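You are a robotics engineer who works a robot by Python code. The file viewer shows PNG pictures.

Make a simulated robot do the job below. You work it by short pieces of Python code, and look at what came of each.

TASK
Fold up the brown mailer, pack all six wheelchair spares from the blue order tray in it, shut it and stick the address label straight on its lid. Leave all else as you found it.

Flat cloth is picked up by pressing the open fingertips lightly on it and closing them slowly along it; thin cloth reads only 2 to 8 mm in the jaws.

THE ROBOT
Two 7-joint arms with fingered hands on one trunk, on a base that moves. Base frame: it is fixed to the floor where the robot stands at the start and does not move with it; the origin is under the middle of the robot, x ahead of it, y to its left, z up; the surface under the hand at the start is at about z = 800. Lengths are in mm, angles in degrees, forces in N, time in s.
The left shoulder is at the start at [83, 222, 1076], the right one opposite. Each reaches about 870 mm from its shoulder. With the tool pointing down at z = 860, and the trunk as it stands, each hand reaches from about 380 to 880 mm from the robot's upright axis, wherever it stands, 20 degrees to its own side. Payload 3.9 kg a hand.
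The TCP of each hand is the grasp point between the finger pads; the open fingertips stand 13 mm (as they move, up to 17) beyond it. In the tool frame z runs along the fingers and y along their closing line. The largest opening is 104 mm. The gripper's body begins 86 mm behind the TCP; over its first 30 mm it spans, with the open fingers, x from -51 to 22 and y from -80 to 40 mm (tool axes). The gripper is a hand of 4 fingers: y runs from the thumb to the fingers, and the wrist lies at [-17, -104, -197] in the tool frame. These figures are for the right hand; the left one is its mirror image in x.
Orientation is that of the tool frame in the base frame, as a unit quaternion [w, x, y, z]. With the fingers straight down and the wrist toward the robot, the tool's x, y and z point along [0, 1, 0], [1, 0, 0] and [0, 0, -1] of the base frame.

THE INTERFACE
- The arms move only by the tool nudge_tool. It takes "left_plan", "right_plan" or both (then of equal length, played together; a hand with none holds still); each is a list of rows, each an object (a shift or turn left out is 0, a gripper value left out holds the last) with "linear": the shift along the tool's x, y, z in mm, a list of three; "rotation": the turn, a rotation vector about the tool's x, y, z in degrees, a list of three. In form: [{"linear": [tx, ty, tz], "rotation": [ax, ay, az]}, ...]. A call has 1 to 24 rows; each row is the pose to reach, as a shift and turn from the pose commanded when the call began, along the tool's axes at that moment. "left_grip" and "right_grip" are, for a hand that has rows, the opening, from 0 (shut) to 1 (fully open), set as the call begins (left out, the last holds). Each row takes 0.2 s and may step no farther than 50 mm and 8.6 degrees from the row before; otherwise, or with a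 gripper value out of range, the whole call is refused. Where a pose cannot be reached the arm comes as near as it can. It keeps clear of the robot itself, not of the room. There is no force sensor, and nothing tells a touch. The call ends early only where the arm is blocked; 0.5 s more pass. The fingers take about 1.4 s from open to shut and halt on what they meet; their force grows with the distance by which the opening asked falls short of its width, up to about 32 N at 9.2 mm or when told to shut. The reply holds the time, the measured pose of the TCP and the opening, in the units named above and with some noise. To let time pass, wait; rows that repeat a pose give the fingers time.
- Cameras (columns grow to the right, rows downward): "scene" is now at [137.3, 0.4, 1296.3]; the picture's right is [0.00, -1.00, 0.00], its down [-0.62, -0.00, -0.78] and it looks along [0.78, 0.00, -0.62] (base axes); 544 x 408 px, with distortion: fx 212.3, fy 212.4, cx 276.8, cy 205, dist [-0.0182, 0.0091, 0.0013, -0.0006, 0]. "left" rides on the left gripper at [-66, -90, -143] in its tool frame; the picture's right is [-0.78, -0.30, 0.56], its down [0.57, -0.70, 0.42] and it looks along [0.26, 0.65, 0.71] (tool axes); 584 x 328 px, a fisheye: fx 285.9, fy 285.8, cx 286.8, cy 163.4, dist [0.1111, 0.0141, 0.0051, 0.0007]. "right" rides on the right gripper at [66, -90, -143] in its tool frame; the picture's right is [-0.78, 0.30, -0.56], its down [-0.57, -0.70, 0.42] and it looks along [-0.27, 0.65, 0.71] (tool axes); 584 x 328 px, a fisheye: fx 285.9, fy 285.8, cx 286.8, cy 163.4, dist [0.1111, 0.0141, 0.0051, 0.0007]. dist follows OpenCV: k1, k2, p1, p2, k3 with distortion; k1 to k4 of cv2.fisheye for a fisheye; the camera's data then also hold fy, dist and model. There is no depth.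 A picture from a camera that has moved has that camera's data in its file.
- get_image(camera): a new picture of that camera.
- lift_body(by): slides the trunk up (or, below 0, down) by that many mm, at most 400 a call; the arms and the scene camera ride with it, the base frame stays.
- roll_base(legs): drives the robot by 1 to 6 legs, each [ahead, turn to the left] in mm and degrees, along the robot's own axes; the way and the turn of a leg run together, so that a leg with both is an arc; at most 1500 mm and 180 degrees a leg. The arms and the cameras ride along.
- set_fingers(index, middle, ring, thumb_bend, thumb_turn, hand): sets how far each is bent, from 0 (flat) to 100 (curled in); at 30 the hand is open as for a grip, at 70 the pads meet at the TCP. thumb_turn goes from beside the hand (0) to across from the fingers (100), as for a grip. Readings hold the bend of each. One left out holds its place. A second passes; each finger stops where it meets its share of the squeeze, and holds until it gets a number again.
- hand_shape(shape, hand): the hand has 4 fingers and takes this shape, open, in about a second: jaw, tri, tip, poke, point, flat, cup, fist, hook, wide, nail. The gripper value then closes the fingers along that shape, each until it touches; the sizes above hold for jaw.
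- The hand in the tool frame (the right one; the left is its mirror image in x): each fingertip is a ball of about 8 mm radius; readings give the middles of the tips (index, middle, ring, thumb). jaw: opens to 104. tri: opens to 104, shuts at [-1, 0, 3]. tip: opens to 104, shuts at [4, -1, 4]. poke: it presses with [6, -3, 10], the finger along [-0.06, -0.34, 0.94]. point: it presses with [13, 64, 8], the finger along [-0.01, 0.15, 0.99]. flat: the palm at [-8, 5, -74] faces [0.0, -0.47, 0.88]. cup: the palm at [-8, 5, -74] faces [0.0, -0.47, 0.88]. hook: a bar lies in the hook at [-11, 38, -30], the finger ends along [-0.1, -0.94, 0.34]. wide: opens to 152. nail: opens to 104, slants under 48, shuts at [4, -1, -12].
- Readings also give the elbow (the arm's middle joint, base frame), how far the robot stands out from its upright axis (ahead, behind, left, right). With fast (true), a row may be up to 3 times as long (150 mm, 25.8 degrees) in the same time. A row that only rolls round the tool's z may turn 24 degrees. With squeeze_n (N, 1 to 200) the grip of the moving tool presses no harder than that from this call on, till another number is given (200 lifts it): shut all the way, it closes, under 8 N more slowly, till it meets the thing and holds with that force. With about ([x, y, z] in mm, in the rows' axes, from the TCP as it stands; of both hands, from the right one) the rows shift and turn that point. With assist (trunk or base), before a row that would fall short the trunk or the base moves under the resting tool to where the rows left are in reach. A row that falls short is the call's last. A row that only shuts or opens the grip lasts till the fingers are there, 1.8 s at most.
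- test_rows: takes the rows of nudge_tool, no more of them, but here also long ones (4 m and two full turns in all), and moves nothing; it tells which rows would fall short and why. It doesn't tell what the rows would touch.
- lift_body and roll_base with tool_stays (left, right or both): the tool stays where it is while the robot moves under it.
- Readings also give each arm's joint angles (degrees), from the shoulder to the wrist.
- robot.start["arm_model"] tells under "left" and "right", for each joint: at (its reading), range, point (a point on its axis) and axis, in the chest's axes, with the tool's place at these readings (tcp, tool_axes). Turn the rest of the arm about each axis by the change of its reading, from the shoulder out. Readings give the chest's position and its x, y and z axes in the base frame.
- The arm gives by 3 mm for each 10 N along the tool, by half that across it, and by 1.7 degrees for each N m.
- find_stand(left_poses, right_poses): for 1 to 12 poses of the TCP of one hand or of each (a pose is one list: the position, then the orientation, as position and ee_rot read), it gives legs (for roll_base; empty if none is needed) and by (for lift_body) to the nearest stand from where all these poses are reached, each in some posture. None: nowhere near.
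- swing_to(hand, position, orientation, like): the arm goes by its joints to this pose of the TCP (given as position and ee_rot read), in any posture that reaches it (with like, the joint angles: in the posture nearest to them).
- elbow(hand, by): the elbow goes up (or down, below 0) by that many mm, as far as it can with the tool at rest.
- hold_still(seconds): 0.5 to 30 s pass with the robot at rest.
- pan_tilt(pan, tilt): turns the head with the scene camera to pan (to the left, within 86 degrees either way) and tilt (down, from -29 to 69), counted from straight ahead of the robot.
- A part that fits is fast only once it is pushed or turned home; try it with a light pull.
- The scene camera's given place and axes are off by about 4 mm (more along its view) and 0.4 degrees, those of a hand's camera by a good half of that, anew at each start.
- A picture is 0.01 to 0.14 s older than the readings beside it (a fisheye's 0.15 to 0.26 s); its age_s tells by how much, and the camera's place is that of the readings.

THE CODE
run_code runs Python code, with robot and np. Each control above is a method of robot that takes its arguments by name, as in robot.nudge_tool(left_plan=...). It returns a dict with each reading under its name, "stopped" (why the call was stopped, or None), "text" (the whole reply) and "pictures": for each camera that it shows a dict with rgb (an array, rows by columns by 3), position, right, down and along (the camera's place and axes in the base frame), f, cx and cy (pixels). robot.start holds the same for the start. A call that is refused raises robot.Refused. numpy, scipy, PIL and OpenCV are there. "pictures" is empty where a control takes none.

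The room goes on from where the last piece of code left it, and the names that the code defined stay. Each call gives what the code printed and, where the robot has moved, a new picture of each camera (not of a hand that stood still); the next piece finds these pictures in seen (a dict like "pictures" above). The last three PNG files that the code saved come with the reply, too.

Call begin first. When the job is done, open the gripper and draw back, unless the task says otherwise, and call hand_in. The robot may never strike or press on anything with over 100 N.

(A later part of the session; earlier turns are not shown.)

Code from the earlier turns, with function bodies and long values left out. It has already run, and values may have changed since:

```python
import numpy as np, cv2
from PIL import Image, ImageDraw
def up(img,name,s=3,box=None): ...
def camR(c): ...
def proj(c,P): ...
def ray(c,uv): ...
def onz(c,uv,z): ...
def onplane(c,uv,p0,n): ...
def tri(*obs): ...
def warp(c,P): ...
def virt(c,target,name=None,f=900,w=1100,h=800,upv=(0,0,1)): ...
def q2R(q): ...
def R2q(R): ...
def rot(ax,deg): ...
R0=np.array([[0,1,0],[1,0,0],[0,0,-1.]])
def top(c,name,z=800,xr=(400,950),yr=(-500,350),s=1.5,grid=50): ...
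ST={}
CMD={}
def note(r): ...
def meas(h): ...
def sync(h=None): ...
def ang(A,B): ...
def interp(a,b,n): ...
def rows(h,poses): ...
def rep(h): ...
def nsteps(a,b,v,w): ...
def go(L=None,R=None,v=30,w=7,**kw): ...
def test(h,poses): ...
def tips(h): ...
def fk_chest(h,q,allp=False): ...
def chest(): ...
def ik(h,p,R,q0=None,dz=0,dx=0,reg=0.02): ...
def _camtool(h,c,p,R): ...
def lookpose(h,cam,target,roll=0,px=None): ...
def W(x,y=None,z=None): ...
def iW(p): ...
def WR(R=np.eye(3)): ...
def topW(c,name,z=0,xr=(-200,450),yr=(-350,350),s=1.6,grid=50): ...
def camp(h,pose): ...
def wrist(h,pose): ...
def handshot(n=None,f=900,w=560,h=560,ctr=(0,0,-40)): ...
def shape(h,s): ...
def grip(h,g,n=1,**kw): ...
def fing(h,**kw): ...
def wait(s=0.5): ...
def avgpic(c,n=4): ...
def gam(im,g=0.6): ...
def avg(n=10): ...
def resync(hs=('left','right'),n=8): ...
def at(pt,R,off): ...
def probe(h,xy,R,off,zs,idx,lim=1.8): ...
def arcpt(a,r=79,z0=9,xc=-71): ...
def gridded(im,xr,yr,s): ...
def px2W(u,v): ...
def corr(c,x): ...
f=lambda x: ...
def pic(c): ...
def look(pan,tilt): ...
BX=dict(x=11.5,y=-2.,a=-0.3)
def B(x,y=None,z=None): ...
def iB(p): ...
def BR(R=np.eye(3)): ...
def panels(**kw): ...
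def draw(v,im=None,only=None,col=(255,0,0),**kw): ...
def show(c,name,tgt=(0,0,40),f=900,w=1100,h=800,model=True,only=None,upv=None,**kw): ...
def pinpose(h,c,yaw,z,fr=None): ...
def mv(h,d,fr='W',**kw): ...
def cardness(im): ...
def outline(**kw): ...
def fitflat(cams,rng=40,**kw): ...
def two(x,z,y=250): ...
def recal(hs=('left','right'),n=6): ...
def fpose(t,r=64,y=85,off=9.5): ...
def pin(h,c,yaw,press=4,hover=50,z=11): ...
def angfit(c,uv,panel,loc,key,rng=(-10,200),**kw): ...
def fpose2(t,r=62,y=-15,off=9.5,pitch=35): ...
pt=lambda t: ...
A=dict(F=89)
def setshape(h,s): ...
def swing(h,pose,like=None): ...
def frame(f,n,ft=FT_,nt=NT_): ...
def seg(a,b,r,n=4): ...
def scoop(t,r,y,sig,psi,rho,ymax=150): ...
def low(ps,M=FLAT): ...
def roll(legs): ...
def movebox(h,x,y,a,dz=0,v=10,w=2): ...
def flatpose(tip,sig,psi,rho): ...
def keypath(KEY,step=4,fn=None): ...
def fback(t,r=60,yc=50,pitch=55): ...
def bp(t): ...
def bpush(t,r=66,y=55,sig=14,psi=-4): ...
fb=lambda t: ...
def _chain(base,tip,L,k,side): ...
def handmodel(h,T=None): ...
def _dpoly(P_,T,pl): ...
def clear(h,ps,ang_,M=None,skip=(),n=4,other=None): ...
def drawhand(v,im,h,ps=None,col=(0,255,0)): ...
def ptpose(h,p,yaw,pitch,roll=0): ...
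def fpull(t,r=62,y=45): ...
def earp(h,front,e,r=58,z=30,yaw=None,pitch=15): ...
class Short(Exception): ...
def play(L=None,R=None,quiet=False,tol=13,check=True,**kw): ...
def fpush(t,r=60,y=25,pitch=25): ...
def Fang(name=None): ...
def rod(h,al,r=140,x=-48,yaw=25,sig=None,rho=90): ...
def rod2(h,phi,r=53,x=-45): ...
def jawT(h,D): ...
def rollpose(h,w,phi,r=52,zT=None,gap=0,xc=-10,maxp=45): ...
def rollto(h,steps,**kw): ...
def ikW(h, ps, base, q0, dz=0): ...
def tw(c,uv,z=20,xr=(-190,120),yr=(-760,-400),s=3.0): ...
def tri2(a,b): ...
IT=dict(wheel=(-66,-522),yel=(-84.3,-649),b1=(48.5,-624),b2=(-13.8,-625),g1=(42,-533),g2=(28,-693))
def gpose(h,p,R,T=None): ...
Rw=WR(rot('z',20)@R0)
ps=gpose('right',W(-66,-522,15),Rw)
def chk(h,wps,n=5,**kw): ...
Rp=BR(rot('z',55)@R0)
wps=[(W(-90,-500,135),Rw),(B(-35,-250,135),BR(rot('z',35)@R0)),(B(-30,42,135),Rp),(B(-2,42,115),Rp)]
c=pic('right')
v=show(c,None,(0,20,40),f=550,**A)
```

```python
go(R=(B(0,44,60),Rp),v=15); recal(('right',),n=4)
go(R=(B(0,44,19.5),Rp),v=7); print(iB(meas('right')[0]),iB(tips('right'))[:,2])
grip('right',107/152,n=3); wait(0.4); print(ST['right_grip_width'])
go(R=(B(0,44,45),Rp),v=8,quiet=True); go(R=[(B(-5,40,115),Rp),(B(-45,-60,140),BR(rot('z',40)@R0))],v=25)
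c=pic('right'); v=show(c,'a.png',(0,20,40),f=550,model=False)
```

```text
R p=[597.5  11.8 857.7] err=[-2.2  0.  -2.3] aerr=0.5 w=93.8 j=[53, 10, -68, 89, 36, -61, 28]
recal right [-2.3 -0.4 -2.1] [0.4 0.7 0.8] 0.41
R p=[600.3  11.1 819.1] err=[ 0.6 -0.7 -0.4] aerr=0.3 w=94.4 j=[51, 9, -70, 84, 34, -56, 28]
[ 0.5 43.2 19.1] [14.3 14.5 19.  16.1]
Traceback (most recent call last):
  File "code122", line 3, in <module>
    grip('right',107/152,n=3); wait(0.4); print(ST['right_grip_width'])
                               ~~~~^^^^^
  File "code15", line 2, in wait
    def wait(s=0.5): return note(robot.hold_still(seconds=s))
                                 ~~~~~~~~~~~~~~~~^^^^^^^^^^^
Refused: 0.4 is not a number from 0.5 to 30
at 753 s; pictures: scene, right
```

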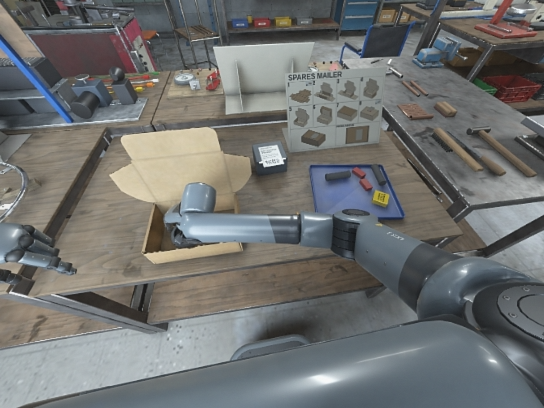

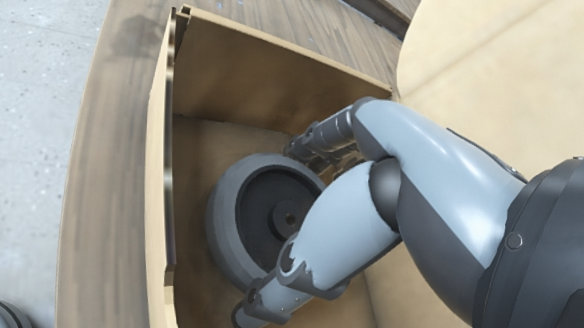

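```python
print(ST['right_grip_width'])
go(R=(B(0,44,45),Rp),v=8,quiet=True); go(R=[(B(-5,40,115),Rp),(B(-45,-60,140),BR(rot('z',40)@R0))],v=25)
c=pic('right'); v=show(c,'a.png',(0,20,40),f=550,model=False)
go(R=(B(-40,-270,140),BR(rot('z',20)@R0)),v=35,quiet=True)
setshape('right','jaw'); grip('right',46/104)
Rg=WR(rot('z',2)@R0)
go(R=(W(42,-528,100),Rg),v=35); recal(('right',),n=4); go(R=(W(42,-528,58),Rg),v=15); wait(0.5)
c=pic('right'); v=virt(c,W(42,-533,20),None,f=700)
def mark(v,pts,name,col=(255,0,0)):
    im=v['rgb'].copy()
    for u in proj(v,np.array(pts)): cv2.drawMarker(im,(int(u[0]),int(u[1])),col,cv2.MARKER_CROSS,14,1)
    Image.fromarray(im).save(name)
mark(v,[W(40.3,-486,17),W(42,-533,31),W(43.7,-581,17)],'b.png')
```

```text
104.1
R p=[ 582.6 -100.8  940.2] err=[ 2.2 -0.9  0.2] aerr=0.5 w=105.3 j=[46, 26, -61, 121, 29, -81, 46]
right jaw [31.0, 30.0, 30.0, 36.0, 97.0] [[11.8, 59.4, 1.5], [-11.0, 59.8, 3.9], [-35.8, 60.1, 0.5], [1.3, -59.7, 0.1]]
R p=[ 870.3 -490.9  899. ] err=[-0.9  0.2 -1. ] aerr=0.3 w=45.7 j=[29, 58, -30, 96, 46, -60, 31]
recal right [ 0.5 -0.8 -0.9] [0.7 0.5 0.7] 0.26
R p=[ 875.1 -490.1  858.2] err=[3.9 1.  0.2] aerr=0.3 w=45.7 j=[28, 55, -32, 92, 43, -56, 31]
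at 768 s; pictures: scene, right, a.png, b.png
```

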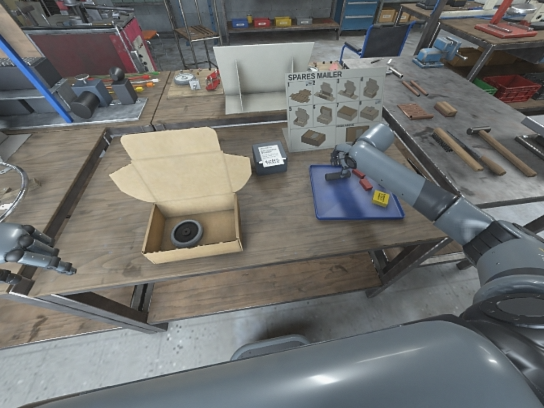

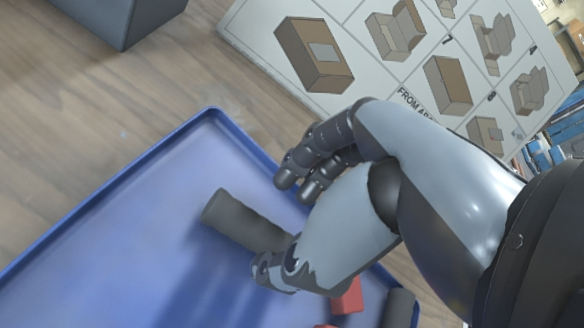

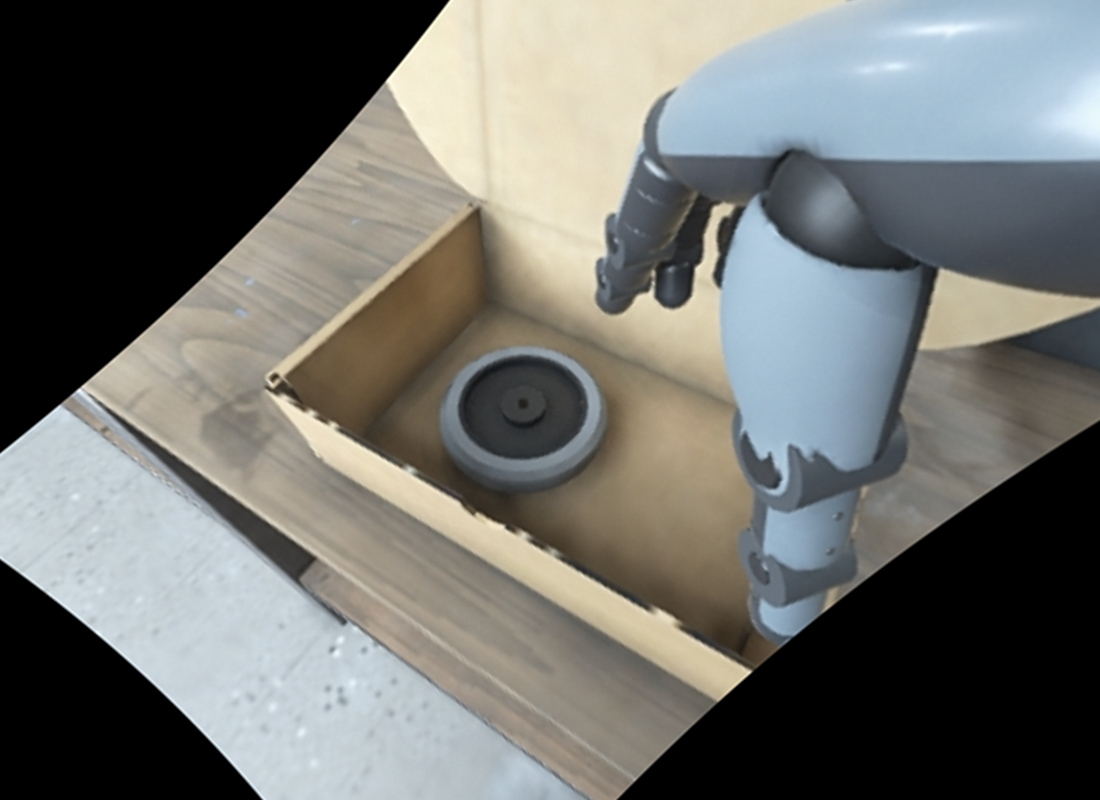

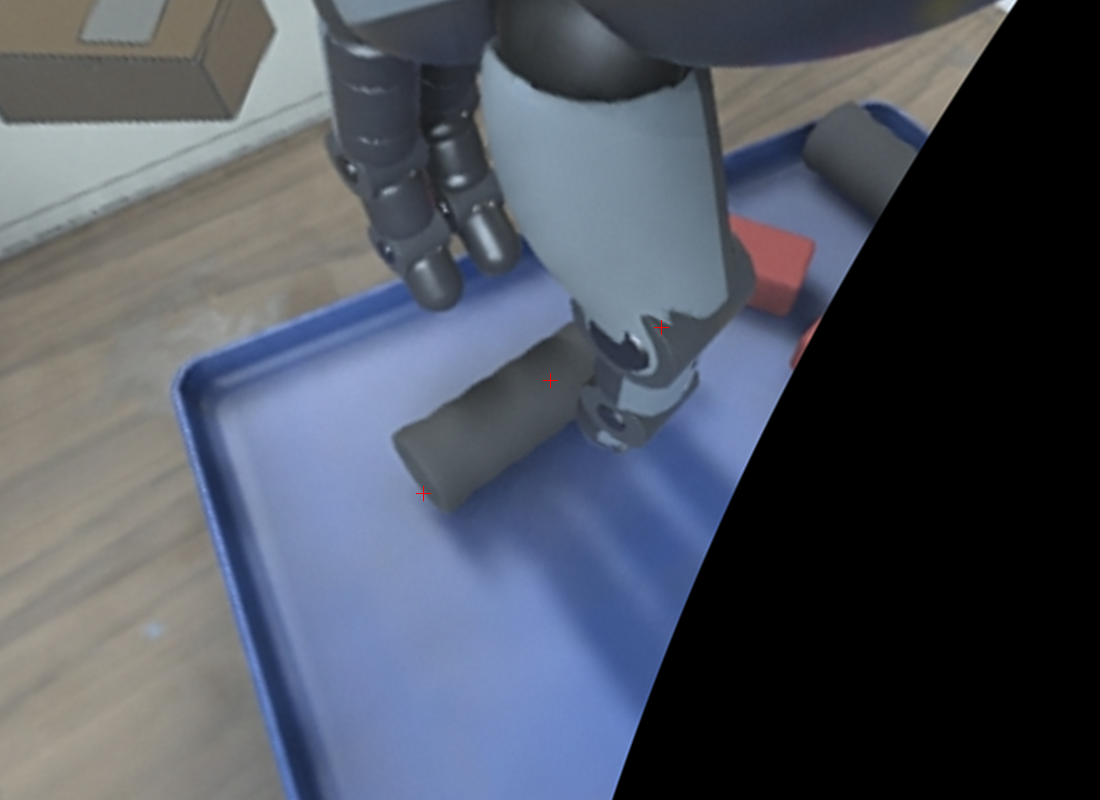

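```python
go(R=(W(42.5,-528,19),Rg),v=8); print(iW(tips('right')))
grip('right',0.0,n=2,squeeze_n=15); wait(0.5); print(ST['right_grip_width'],iW(tips('right')))
go(R=(W(42,-528,40),Rg),v=8,quiet=True); go(R=(W(30,-528,80),Rg),v=15); print(ST['right_grip_width'],ST['right_fingertips'])
c=pic('right'); v=virt(c,meas('right')[0],'a.png',f=600)
for x,y,yaw in [(28,-50,0),(25,-50,0),(20,-50,0)]:
    q=(B(x,y,20),BR(rot('z',yaw)@R0)); print(x,y,yaw,clear('right',q,A,other=CMD['left']),clear('right',q,A,M=handmodel('right',jawT('right',54)),n=3),ik('right',*q))
```

```text
R p=[ 872.  -490.6  819.4] err=[0.3 0.4 0.4] aerr=0.3 w=45.7 j=[26, 53, -35, 88, 40, -51, 31]
[[  72.4 -517.4   16.1]
 [  74.5 -537.8   15.6]
 [  76.  -558.1   19.5]
 [  12.1 -528.3   15.8]]
22.5 [[  60.5 -519.1   16.2]
 [  62.1 -537.9   16. ]
 [  61.4 -557.8   18.8]
 [  22.2 -528.1   16.7]]
R p=[ 860.2 -492.4  880.8] err=[0.7 1.3 0.8] aerr=0.2 w=22.5 j=[26, 59, -31, 97, 45, -59, 32]
22.5 [[8.1, 17.7, 3.7], [-10.7, 18.6, 3.9], [-30.6, 17.3, 1.1], [0.4, -20.9, 3.0]]
28 -50 0 [(0, 'B', 'midP'), (4, 'base', 'midT'), (8, 'table', 'midT'), (12, 'LID', 'midP')] [(-4, 'B', 'idxP'), (4, 'base', 'midT'), (8, 'LID', 'ringP')] (array([ 41.5,   8.9, -66.7,  88.2,   5.2, -83.9,  76.7]), 0.03378494624793257)
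25 -50 0 [(3, 'B', 'midP'), (4, 'base', 'midT'), (8, 'table', 'midT'), (14, 'LID', 'midP')] [(-1, 'B', 'idxP'), (4, 'base', 'midT'), (8, 'table', 'midT')] (array([ 43.8,  10.8, -69.3,  89.5,   7.8, -83.9,  79.5]), 0.05495550225785123)
20 -50 0 [(4, 'base', 'midT'), (8, 'B', 'midP'), (8, 'table', 'midT'), (19, 'LID', 'midP')] [(4, 'B', 'idxP'), (4, 'base', 'midT'), (8, 'table', 'midT')] (array([ 43. ,  10.7, -69.2,  90.3,   7. , -84.6,  79.4]), 0.04740270767431109)
at 774 s; pictures: scene, right, a.png
```

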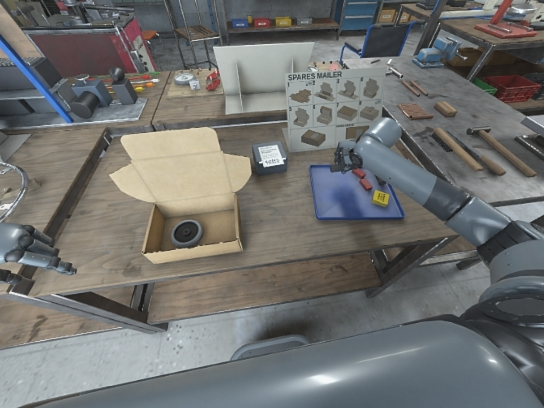

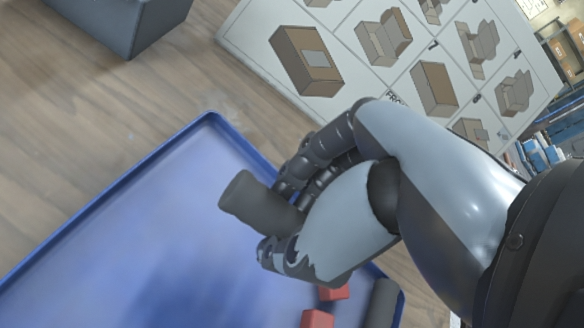

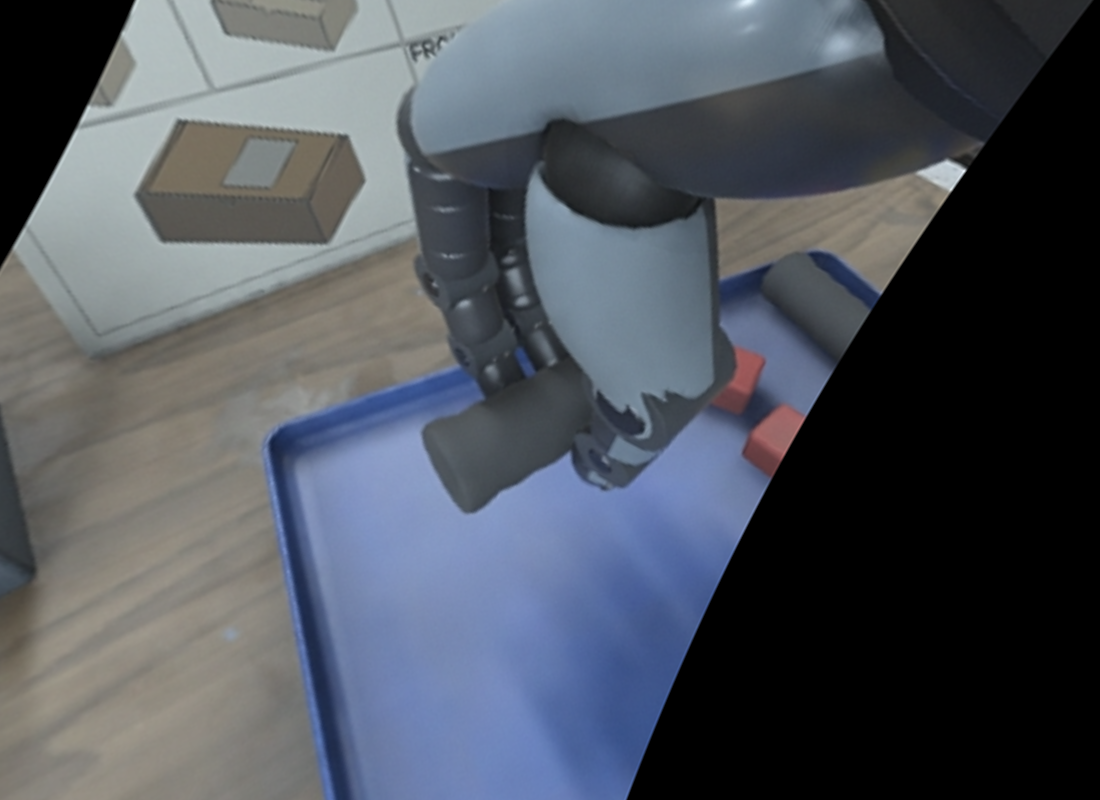

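```python
def place(pB,Rp,gopen,via=True,zv=130,slide=None):
    p0=np.array(pB if slide is None else slide,float); up_=-BR().T@Rp[:,2]
    hov=p0+[-25,0,0]; hov[2]=zv
    wps=[(W(-80,-480,zv),CMD['right'][1]),(B(-40,-250,zv),Rp),(B(hov),Rp),(B(p0+[-4,0,45]),Rp)]
    m=chk('right',wps); print('clear',m); assert m[0]>4
    go(R=wps,v=35,quiet=True); recal(('right',),n=4)
    go(R=(B(p0),Rp),v=8,quiet=True)
    if slide is not None: go(R=(B(np.array(pB,float)),Rp),v=3,quiet=True)
    print('at',iB(meas('right')[0]),iB(tips('right'))[:,2],ST['right_grip_width'])
    grip('right',gopen,n=3); wait(0.5); print('open',ST['right_grip_width'])
    p=np.array(pB,float); go(R=(B(p+[0,0,28]),Rp),v=8,quiet=True)
    go(R=[(B(min(p[0],0),p[1],zv-10),Rp),(B(-50,-110,zv+20),BR(rot('z',25)@R0))],v=25,quiet=True); wait(0.5)
    c=pic('right'); show(c,'a.png',(0,0,30),f=600,model=False)
Rp=BR(rot('y',-12)@R0)
for x in (30,34): print(clear('right',(B(x,-50,22),Rp),A,M=handmodel('right',jawT('right',50))))
place((31,-50,21.5),Rp,34/104)
```

```text
[(2, 'base', 'thT'), (4, 'B', 'idxP'), (6, 'table', 'thT'), (9, 'LID', 'ringP')]
[(0, 'B', 'idxP'), (2, 'base', 'thT'), (5, 'LID', 'ringP'), (6, 'table', 'thT')]
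clear (13, 'LID', 'midP')
recal right [-0.5  0.7  1.3] [0.6 0.2 0.5] 0.56
at [ 32.2 -52.2  21.9] [22.  22.  25.9 14.6] 22.3
open 32.1
at 788 s; pictures: scene, right, a.png
```

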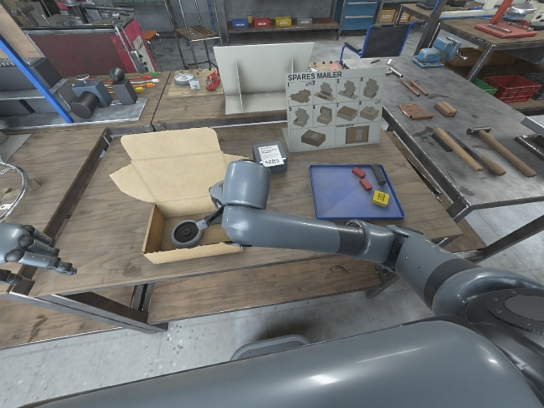

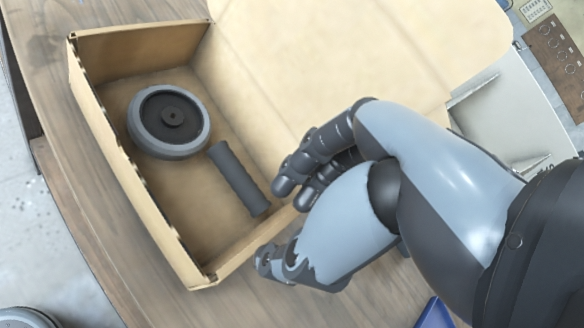

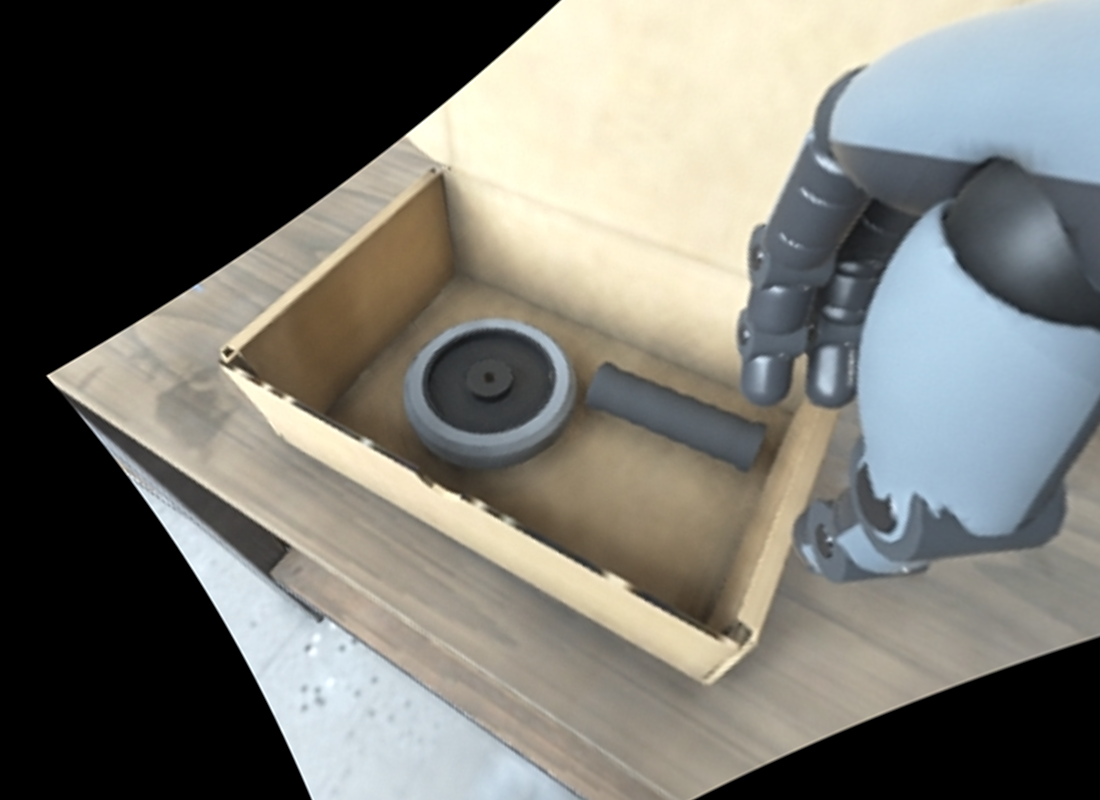

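```python
def hover(xy,yaw,shape,op,z=55):
    go(R=(W(-110,-400,150),WR(rot('z',yaw/2)@R0)),v=40,quiet=True)
    setshape('right',shape); grip('right',op/104)
    R=WR(rot('z',yaw)@R0)
    go(R=[(W(xy[0],xy[1],120),R),(W(xy[0],xy[1],z+25),R)],v=35,quiet=True); recal(('right',),n=4); go(R=(W(xy[0],xy[1],z),R),v=15); wait(0.5)
    print(ST['right_grip_width'],ST['right_fingertips'])
    return R
Ry=hover(IT['yel'],-35,'tri',64)
c=pic('right'); v=virt(c,W(-84,-649,20),None,f=700)
mark(v,[W(-50.7,-644.3,21.5),W(-78.3,-683.9,21.5),W(-117.4,-653.5,21.5),W(-90.9,-614.9,21.5)],'a.png')
```

```text
right tri [32.0, 30.0, 95.0, 30.0, 98.0] [[12.2, 55.7, 4.6], [-11.3, 60.1, 4.8], [-30.2, -7.6, -54.2], [-0.3, -60.1, 0.6]]
recal right [-2.3 -0.8  3.2] [0.5 0.2 0.5] 0.1
R p=[ 775.6 -637.3  854.7] err=[ 1.3 -0.5 -0.3] aerr=0.1 w=66.2 j=[-2, 52, -6, 109, 21, -73, 56]
66.2 [[10.5, 39.9, 4.1], [-11.1, 40.3, 3.5], [-30.2, -7.6, -54.2], [0.6, -39.9, 2.7]]
at 800 s; pictures: scene, right, a.png
```

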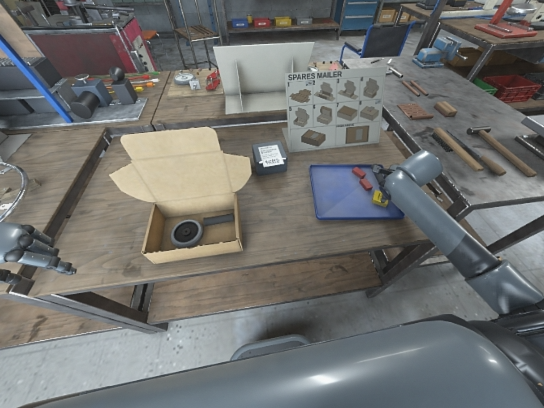

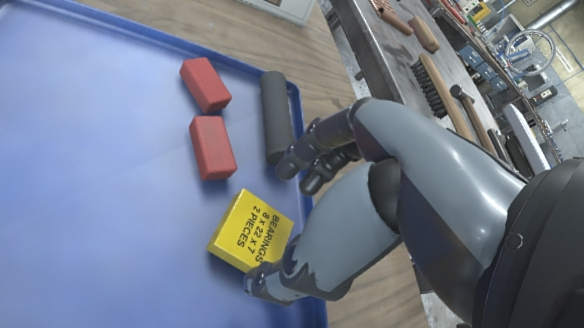

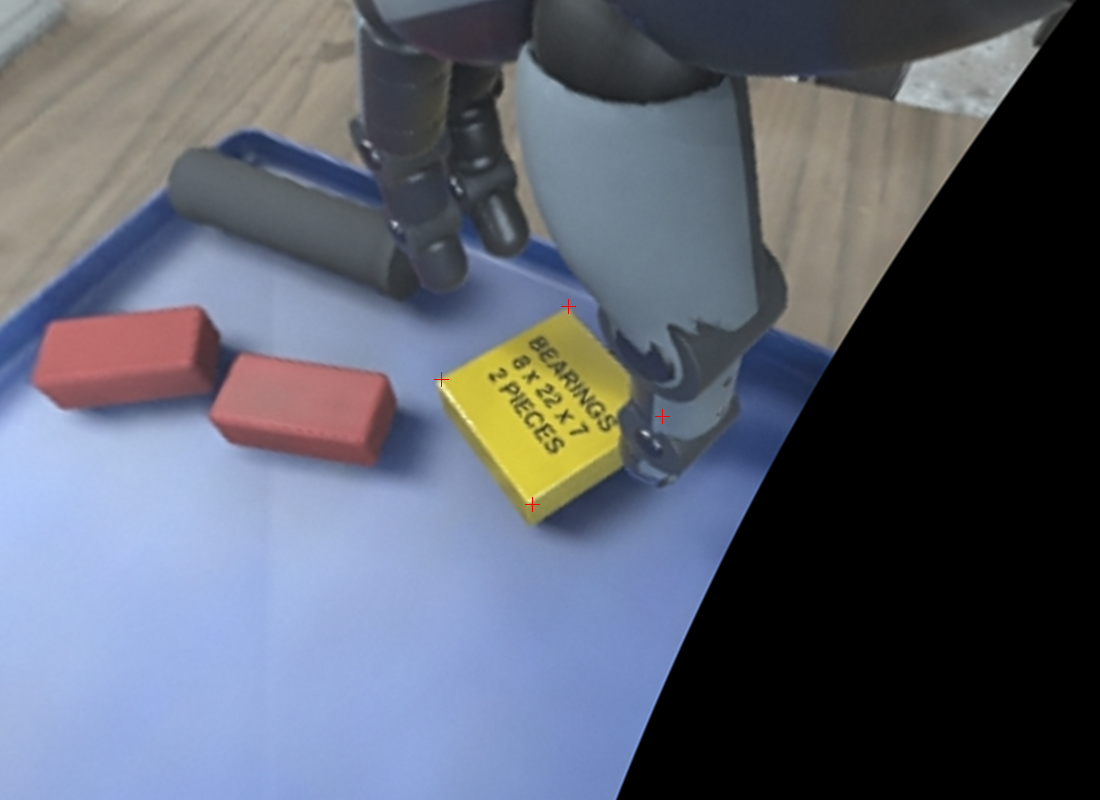

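```python
def grab(xy,R,z,sq=12):
    go(R=(W(xy[0],xy[1],z),R),v=8,quiet=True); print(iW(tips('right')).ravel())
    grip('right',0.0,n=2,squeeze_n=sq); wait(0.5); print(ST['right_grip_width'],iW(tips('right')).ravel())
    go(R=(W(xy[0],xy[1],z+20),R),v=8,quiet=True); go(R=(W(xy[0]-5,xy[1],z+60),R),v=15,quiet=True); wait(0.5); print(ST['right_grip_width'],ST['right_fingertips'])
    c=pic('right'); virt(c,meas('right')[0],'b.png',f=600)
grab(IT['yel'],Ry,16)
Rp=BR(rot('z',20)@R0)
print(clear('right',(B(0,58,41),Rp),A,M=handmodel('right',jawT('right',76))),ik('right',B(0,58,41),Rp))
```

```text
[ -44.1 -664.4   13.8  -56.2 -682.3   14.4 -106.4 -670.4   72.  -115.1 -626.7   15. ]
45.2 [ -55.1 -657.7   12.7  -67.8 -674.    13.9 -106.2 -670.1   72.  -113.2 -628.4   14.9]
42.7 [[9.3, 25.2, 4.1], [-11.3, 26.0, 4.0], [-30.4, -4.8, -64.2], [-0.3, -34.7, 3.1]]
[(13, 'B', 'ringP'), (13, 'LID', 'ringP'), (21, 'F', 'thP'), (23, 'IL', 'idxP')] (array([ 38.3,  -9.3, -59.9,  76.8,  -0.5, -76.7,  53.6]), 0.014549238208177415)
at 805 s; pictures: scene, right, b.png
```

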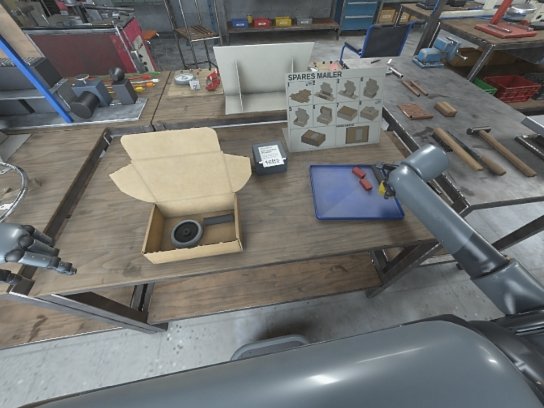

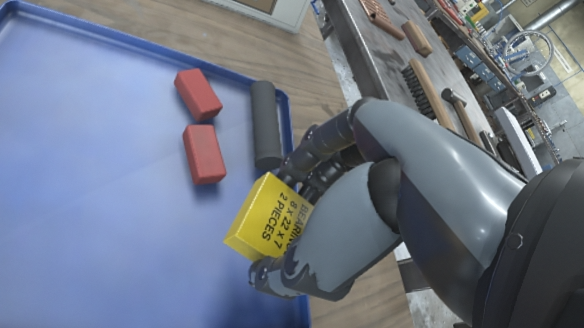

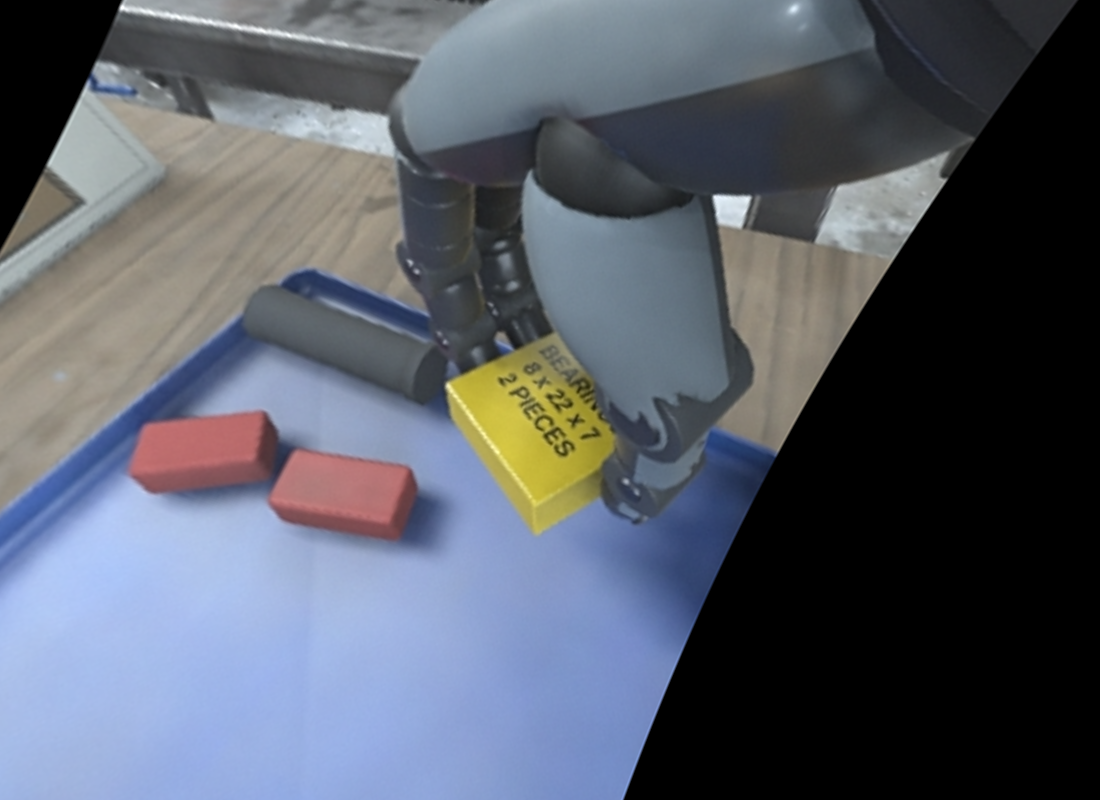

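```python
Rp=BR(rot('z',10)@R0)
place((5,31,41.5),Rp,62/104)
```

```text
clear (27, 'LID', 'midP')
recal right [ 2.1  0.6 -2.7] [0.3 0.5 0.7] 0.33
at [ 4.9 30.1 43.3] [ 39.1  39.  107.1  40.6] 41.8
open 63.9
at 821 s; pictures: scene, right, a.png
```

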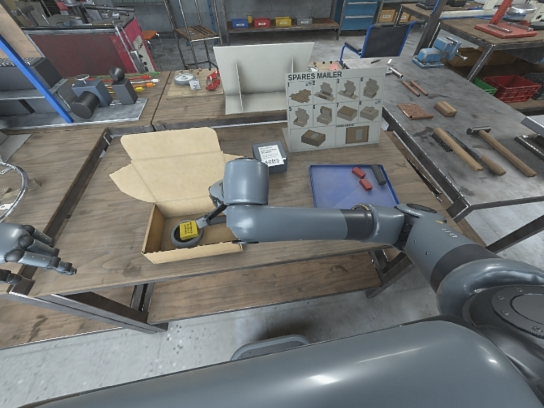

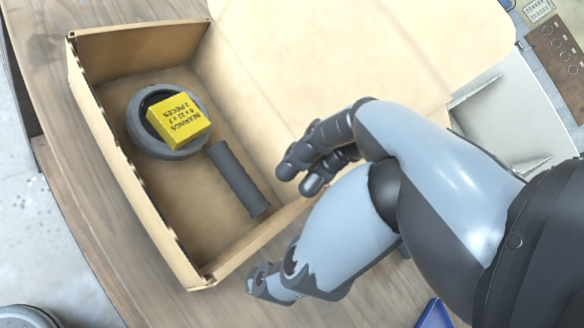

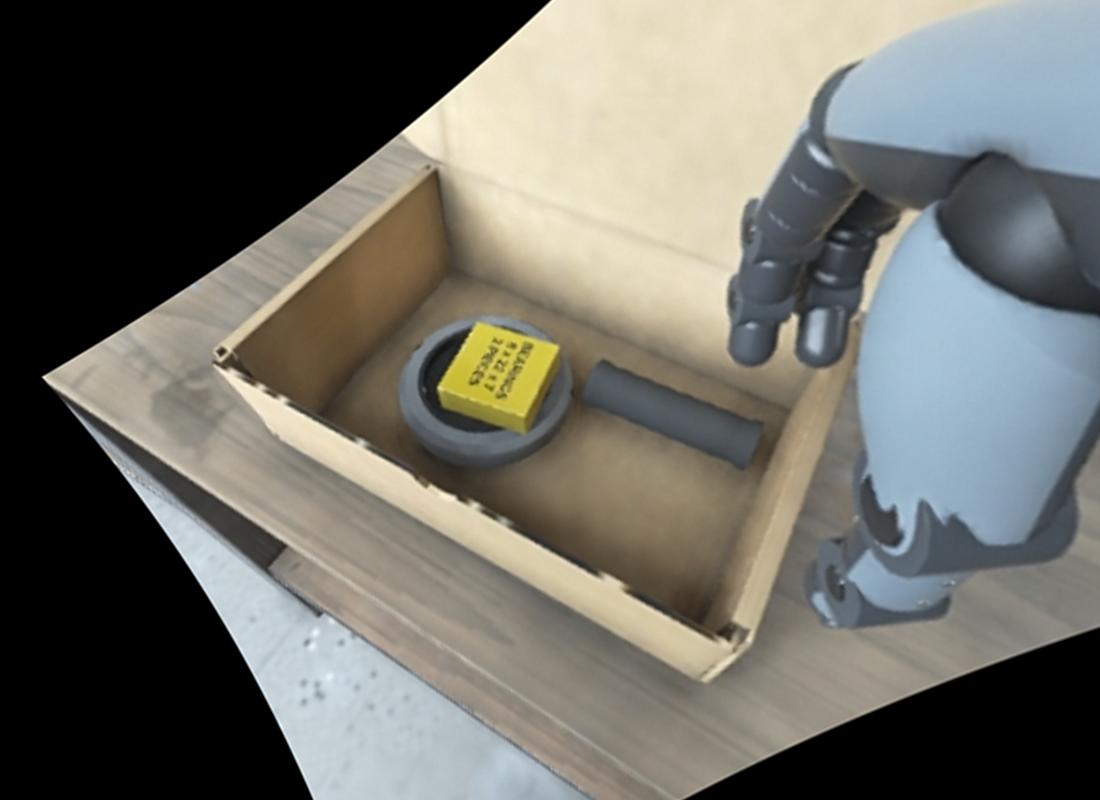

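```python
for yaw in (84,-96):
    for q0 in ([30,60,-30,90,60,-50,-40],[30,40,-20,70,10,-70,110]):
        print(yaw,ik('right',W(25,-686,19),WR(rot('z',yaw)@R0),q0=q0))
```

```text
84 (array([  56.7,   46.4,  -29. ,   20.6,   91. ,  -85.1, -108.6]), 38.99694073024724)
84 (array([  64. ,   50.7, -146.7,   15. ,   27.3,   78.4,   47.4]), 42.14216019443903)
-96 (array([ 41.6,  37.8, -30.6,  51.5,  15.7, -91.4, 104.9]), 0.023247064677359926)
-96 (array([ 41.1,  35.8, -26.8,  50.6,  11.9, -91.5, 103.3]), 0.008176039641593458)
at 821 s; pictures: none, as the robot has not moved
```

```python
Rg=hover((26,-689.5),-96.5,'tri',36,z=50)
c=pic('right'); v=virt(c,W(26,-695,20),None,f=800)
mark(v,[W(-19,-689,15.5),W(75,-699.5,15.5),W(28,-695,28),W(25,-726,21),W(60,-731.5,21),W(-20,-719,21)],'a.png')
print(iW(tips('right')))
topW(c,'b.png',z=20,xr=(-60,110),yr=(-770,-580),s=5.0,grid=25)
```

```text
right tri [30.0, 30.0, 95.0, 34.0, 97.0] [[11.8, 58.7, 2.8], [-10.9, 59.6, 4.4], [-29.7, -7.4, -54.2], [-0.1, -60.4, 1.4]]
recal right [ 1.1 -0.5  2.3] [0.5 1.  0.6] 0.35
R p=[ 891.2 -652.8  848.4] err=[ 0.4 -0.6 -1.6] aerr=0.3 w=35.8 j=[47, 50, -50, 60, 36, -92, 113]
35.8 [[9.2, 25.8, 3.4], [-11.0, 26.0, 3.8], [-29.7, -6.6, -53.4], [0.0, -27.3, 3.4]]
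[[  32.6 -716.6   45.1]
 [  12.5 -714.6   44.7]
 [  -2.7 -680.1  101.8]
 [  29.2 -662.8   45.1]]
at 834 s; pictures: scene, right, a.png, b.png
```

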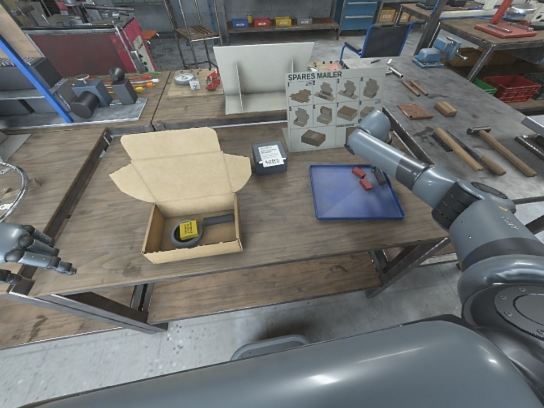

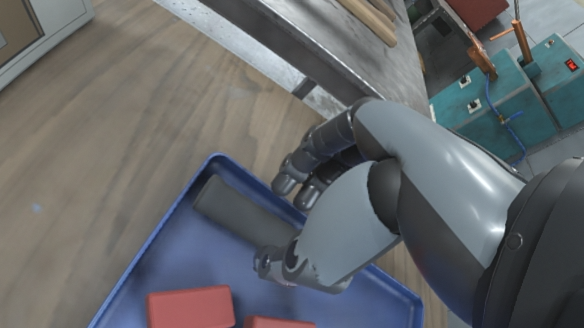

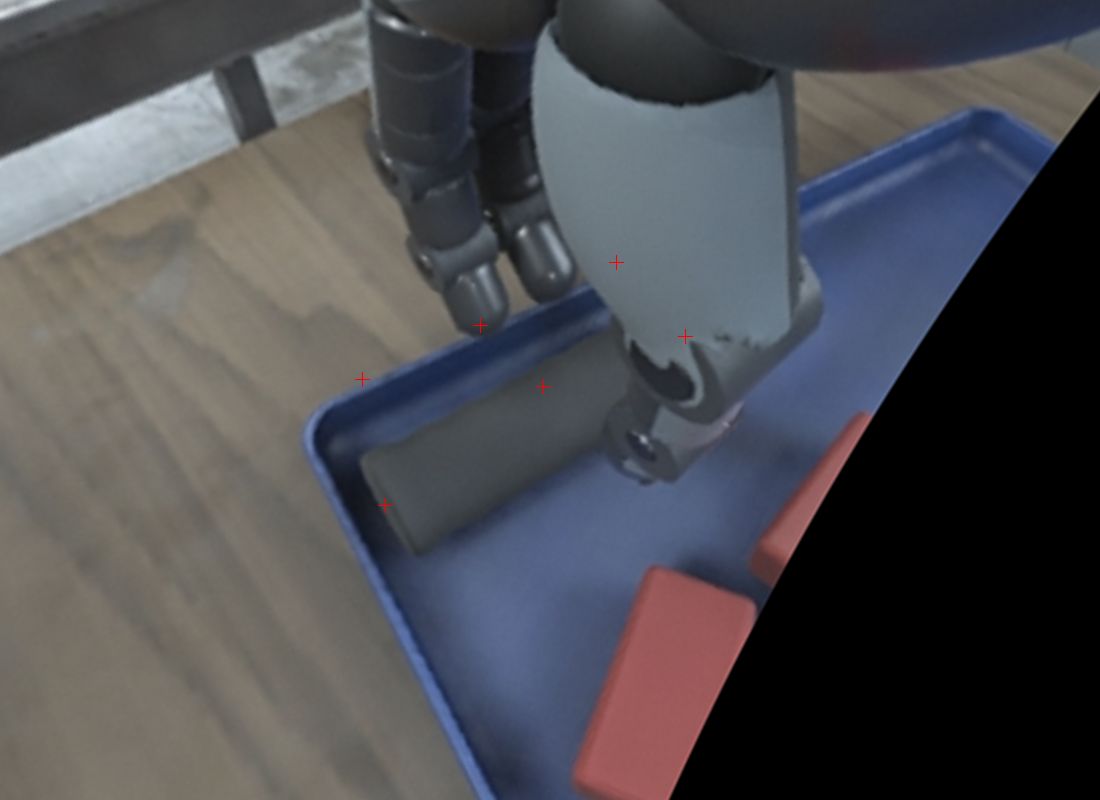

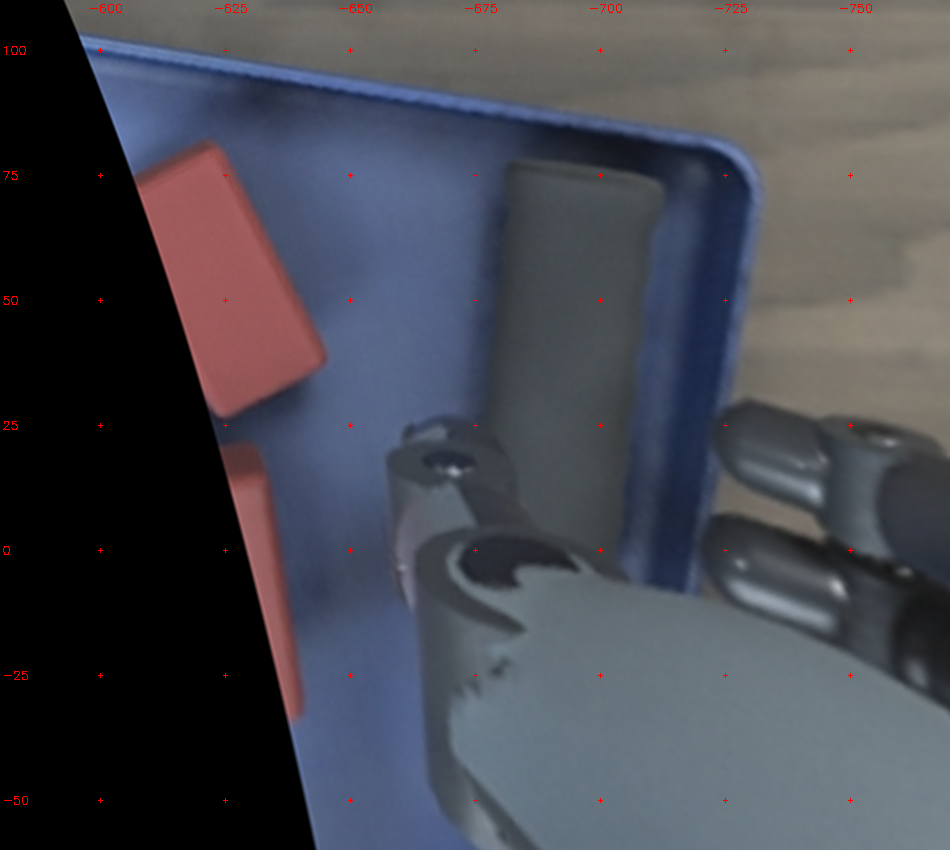

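```python
go(R=(W(37,-690.5,45),Rg),v=8,quiet=True)
for z in (34,28,22.5):
    go(R=(W(37,-690.5,z),Rg),v=3,quiet=True); print(z,iW(meas('right')[0]),iW(tips('right'))[[0,1,3]].ravel())
grab((37,-690),Rg,22,sq=15)
```

```text
34 [  37.5 -689.8   32.6] [  43.9 -716.5   29.2   23.8 -714.4   28.8   40.5 -662.7   29.2]
28 [  36.1 -689.5   28. ] [  42.4 -716.1   24.6   22.3 -714.1   24.2   39.1 -662.3   24.6]
22.5 [  36.5 -688.2   22.2] [  42.9 -714.9   18.9   22.4 -712.4   17.4   39.5 -661.1   18.7]
[  42.8 -715.    18.8   22.4 -712.5   17.4    7.7 -678.3   75.4   39.5 -661.2   18.6]
22.7 [  43.1 -709.4   16.3   24.9 -707.1   15.9    8.2 -680.6   83.2   38.9 -669.4   17.7]
22.6 [[7.7, 19.1, 4.3], [-10.7, 18.8, 4.7], [-29.6, -5.8, -62.8], [-0.9, -20.2, 2.9]]
at 842 s; pictures: scene, right, b.png
```

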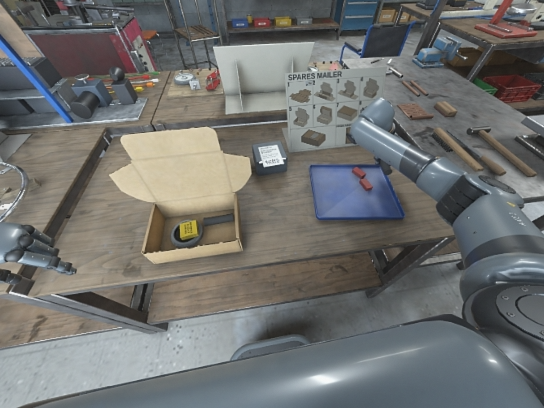

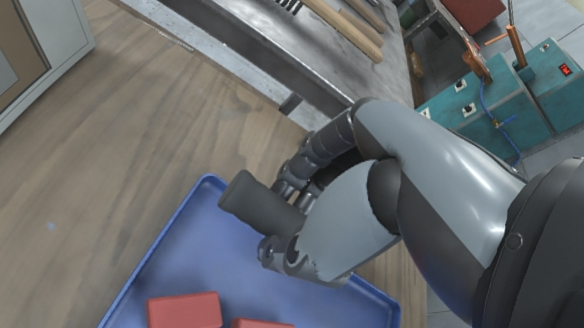

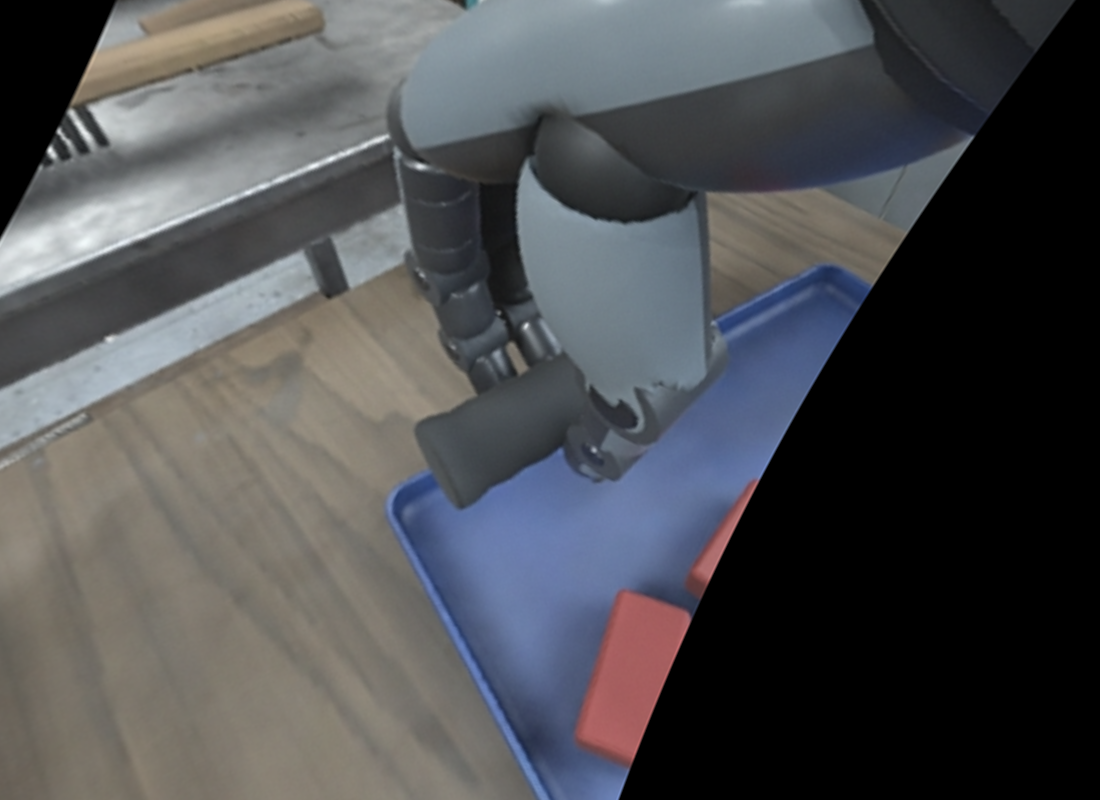

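```python
go(R=(W(-30,-620,130),WR(rot('z',-30)@R0)),v=30,quiet=True)
Rp=BR(R0)
place((17,-48,23),Rp,32/104,slide=(-20,-48,23.5))
```

```text
clear (19, 'F', 'thM')
recal right [-1.4  1.7 -3.1] [0.8 0.4 0.6] 0.25
at [ 15.4 -48.3  28.6] [24.8 24.7 92.5 25.2] 21.6
open 31.8
at 862 s; pictures: scene, right, a.png
```

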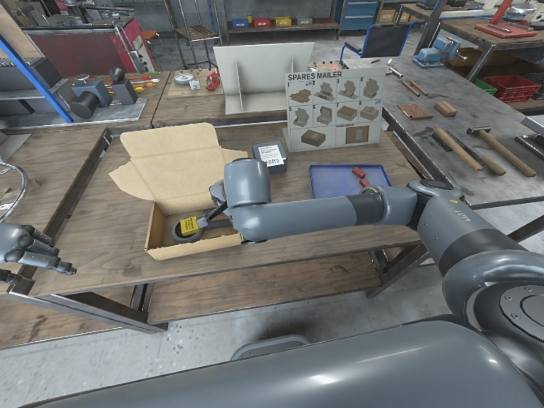

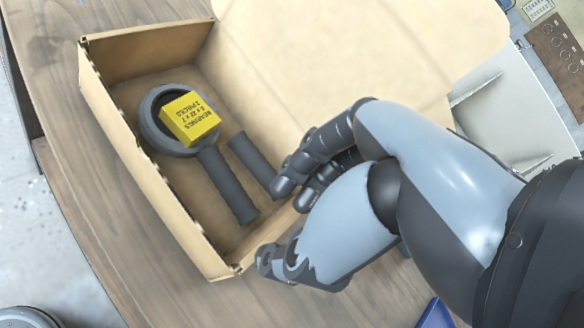

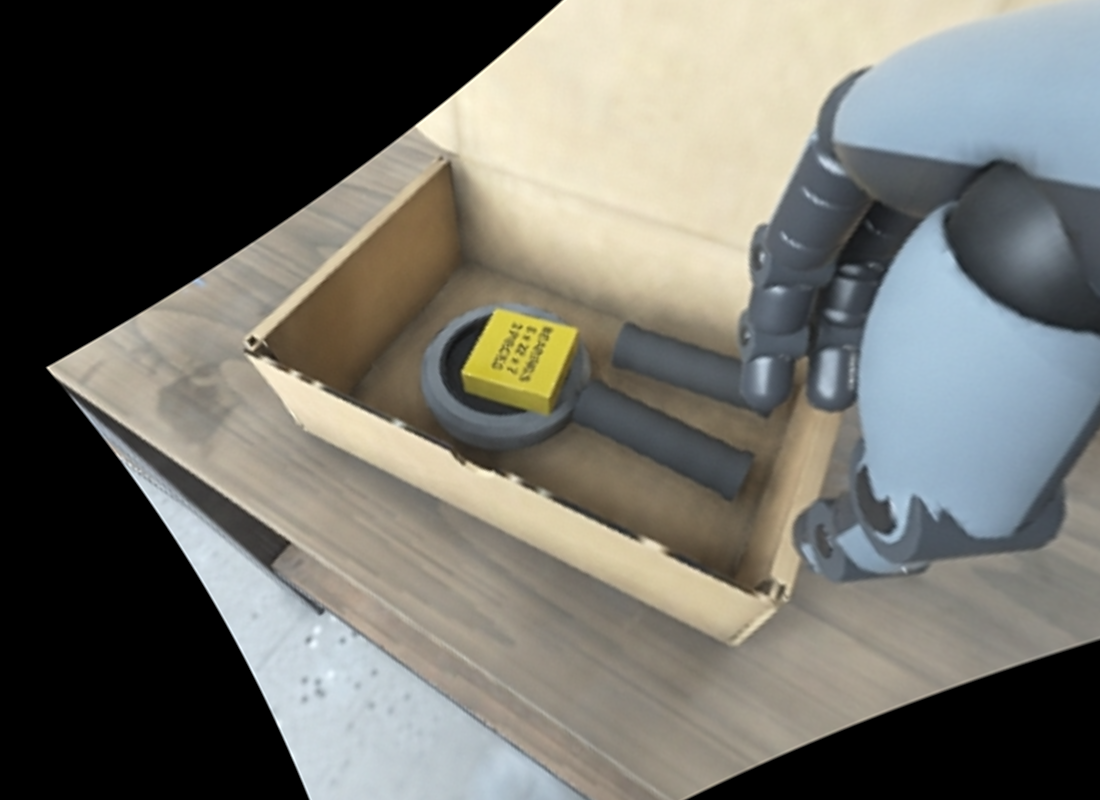

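```python
cR=pic('right')
Rb=hover(IT['b2'],-82,'tri',38,z=52)
c=avgpic('scene',3); vS=show(c,'a.png',(0,0,100),f=1100,**A)
vR=show(cR,'b.png',(0,0,60),f=600,**A)
c2=pic('right'); v=virt(c2,W(-14,-625,20),None,f=700)
mark(v,[W(7.4,-610.8,22),W(11.7,-633.4,22),W(-35.8,-639.6,22),W(-38.4,-617.3,22),W(63.9,-603.6,22),W(72,-622.7,22),W(34.1,-644.6,22),W(25,-625.8,22)],'c.png')
```

```text
right tri [30.0, 30.0, 95.0, 30.0, 98.0] [[12.1, 59.2, 3.0], [-11.0, 59.4, 4.6], [-31.3, -7.6, -54.0], [-0.1, -60.4, 1.0]]
recal right [ 0.1 -1.9  1.6] [0.8 0.4 1.2] 0.23
R p=[ 838.1 -597.3  852.4] err=[0.2 0.7 0.4] aerr=0.3 w=38.2 j=[35, 57, -44, 88, 31, -96, 112]
38.2 [[9.1, 27.6, 3.7], [-11.5, 27.5, 4.0], [-31.3, -7.6, -54.0], [0.6, -26.3, 3.1]]
at 875 s; pictures: scene, right, a.png, b.png, c.png
```

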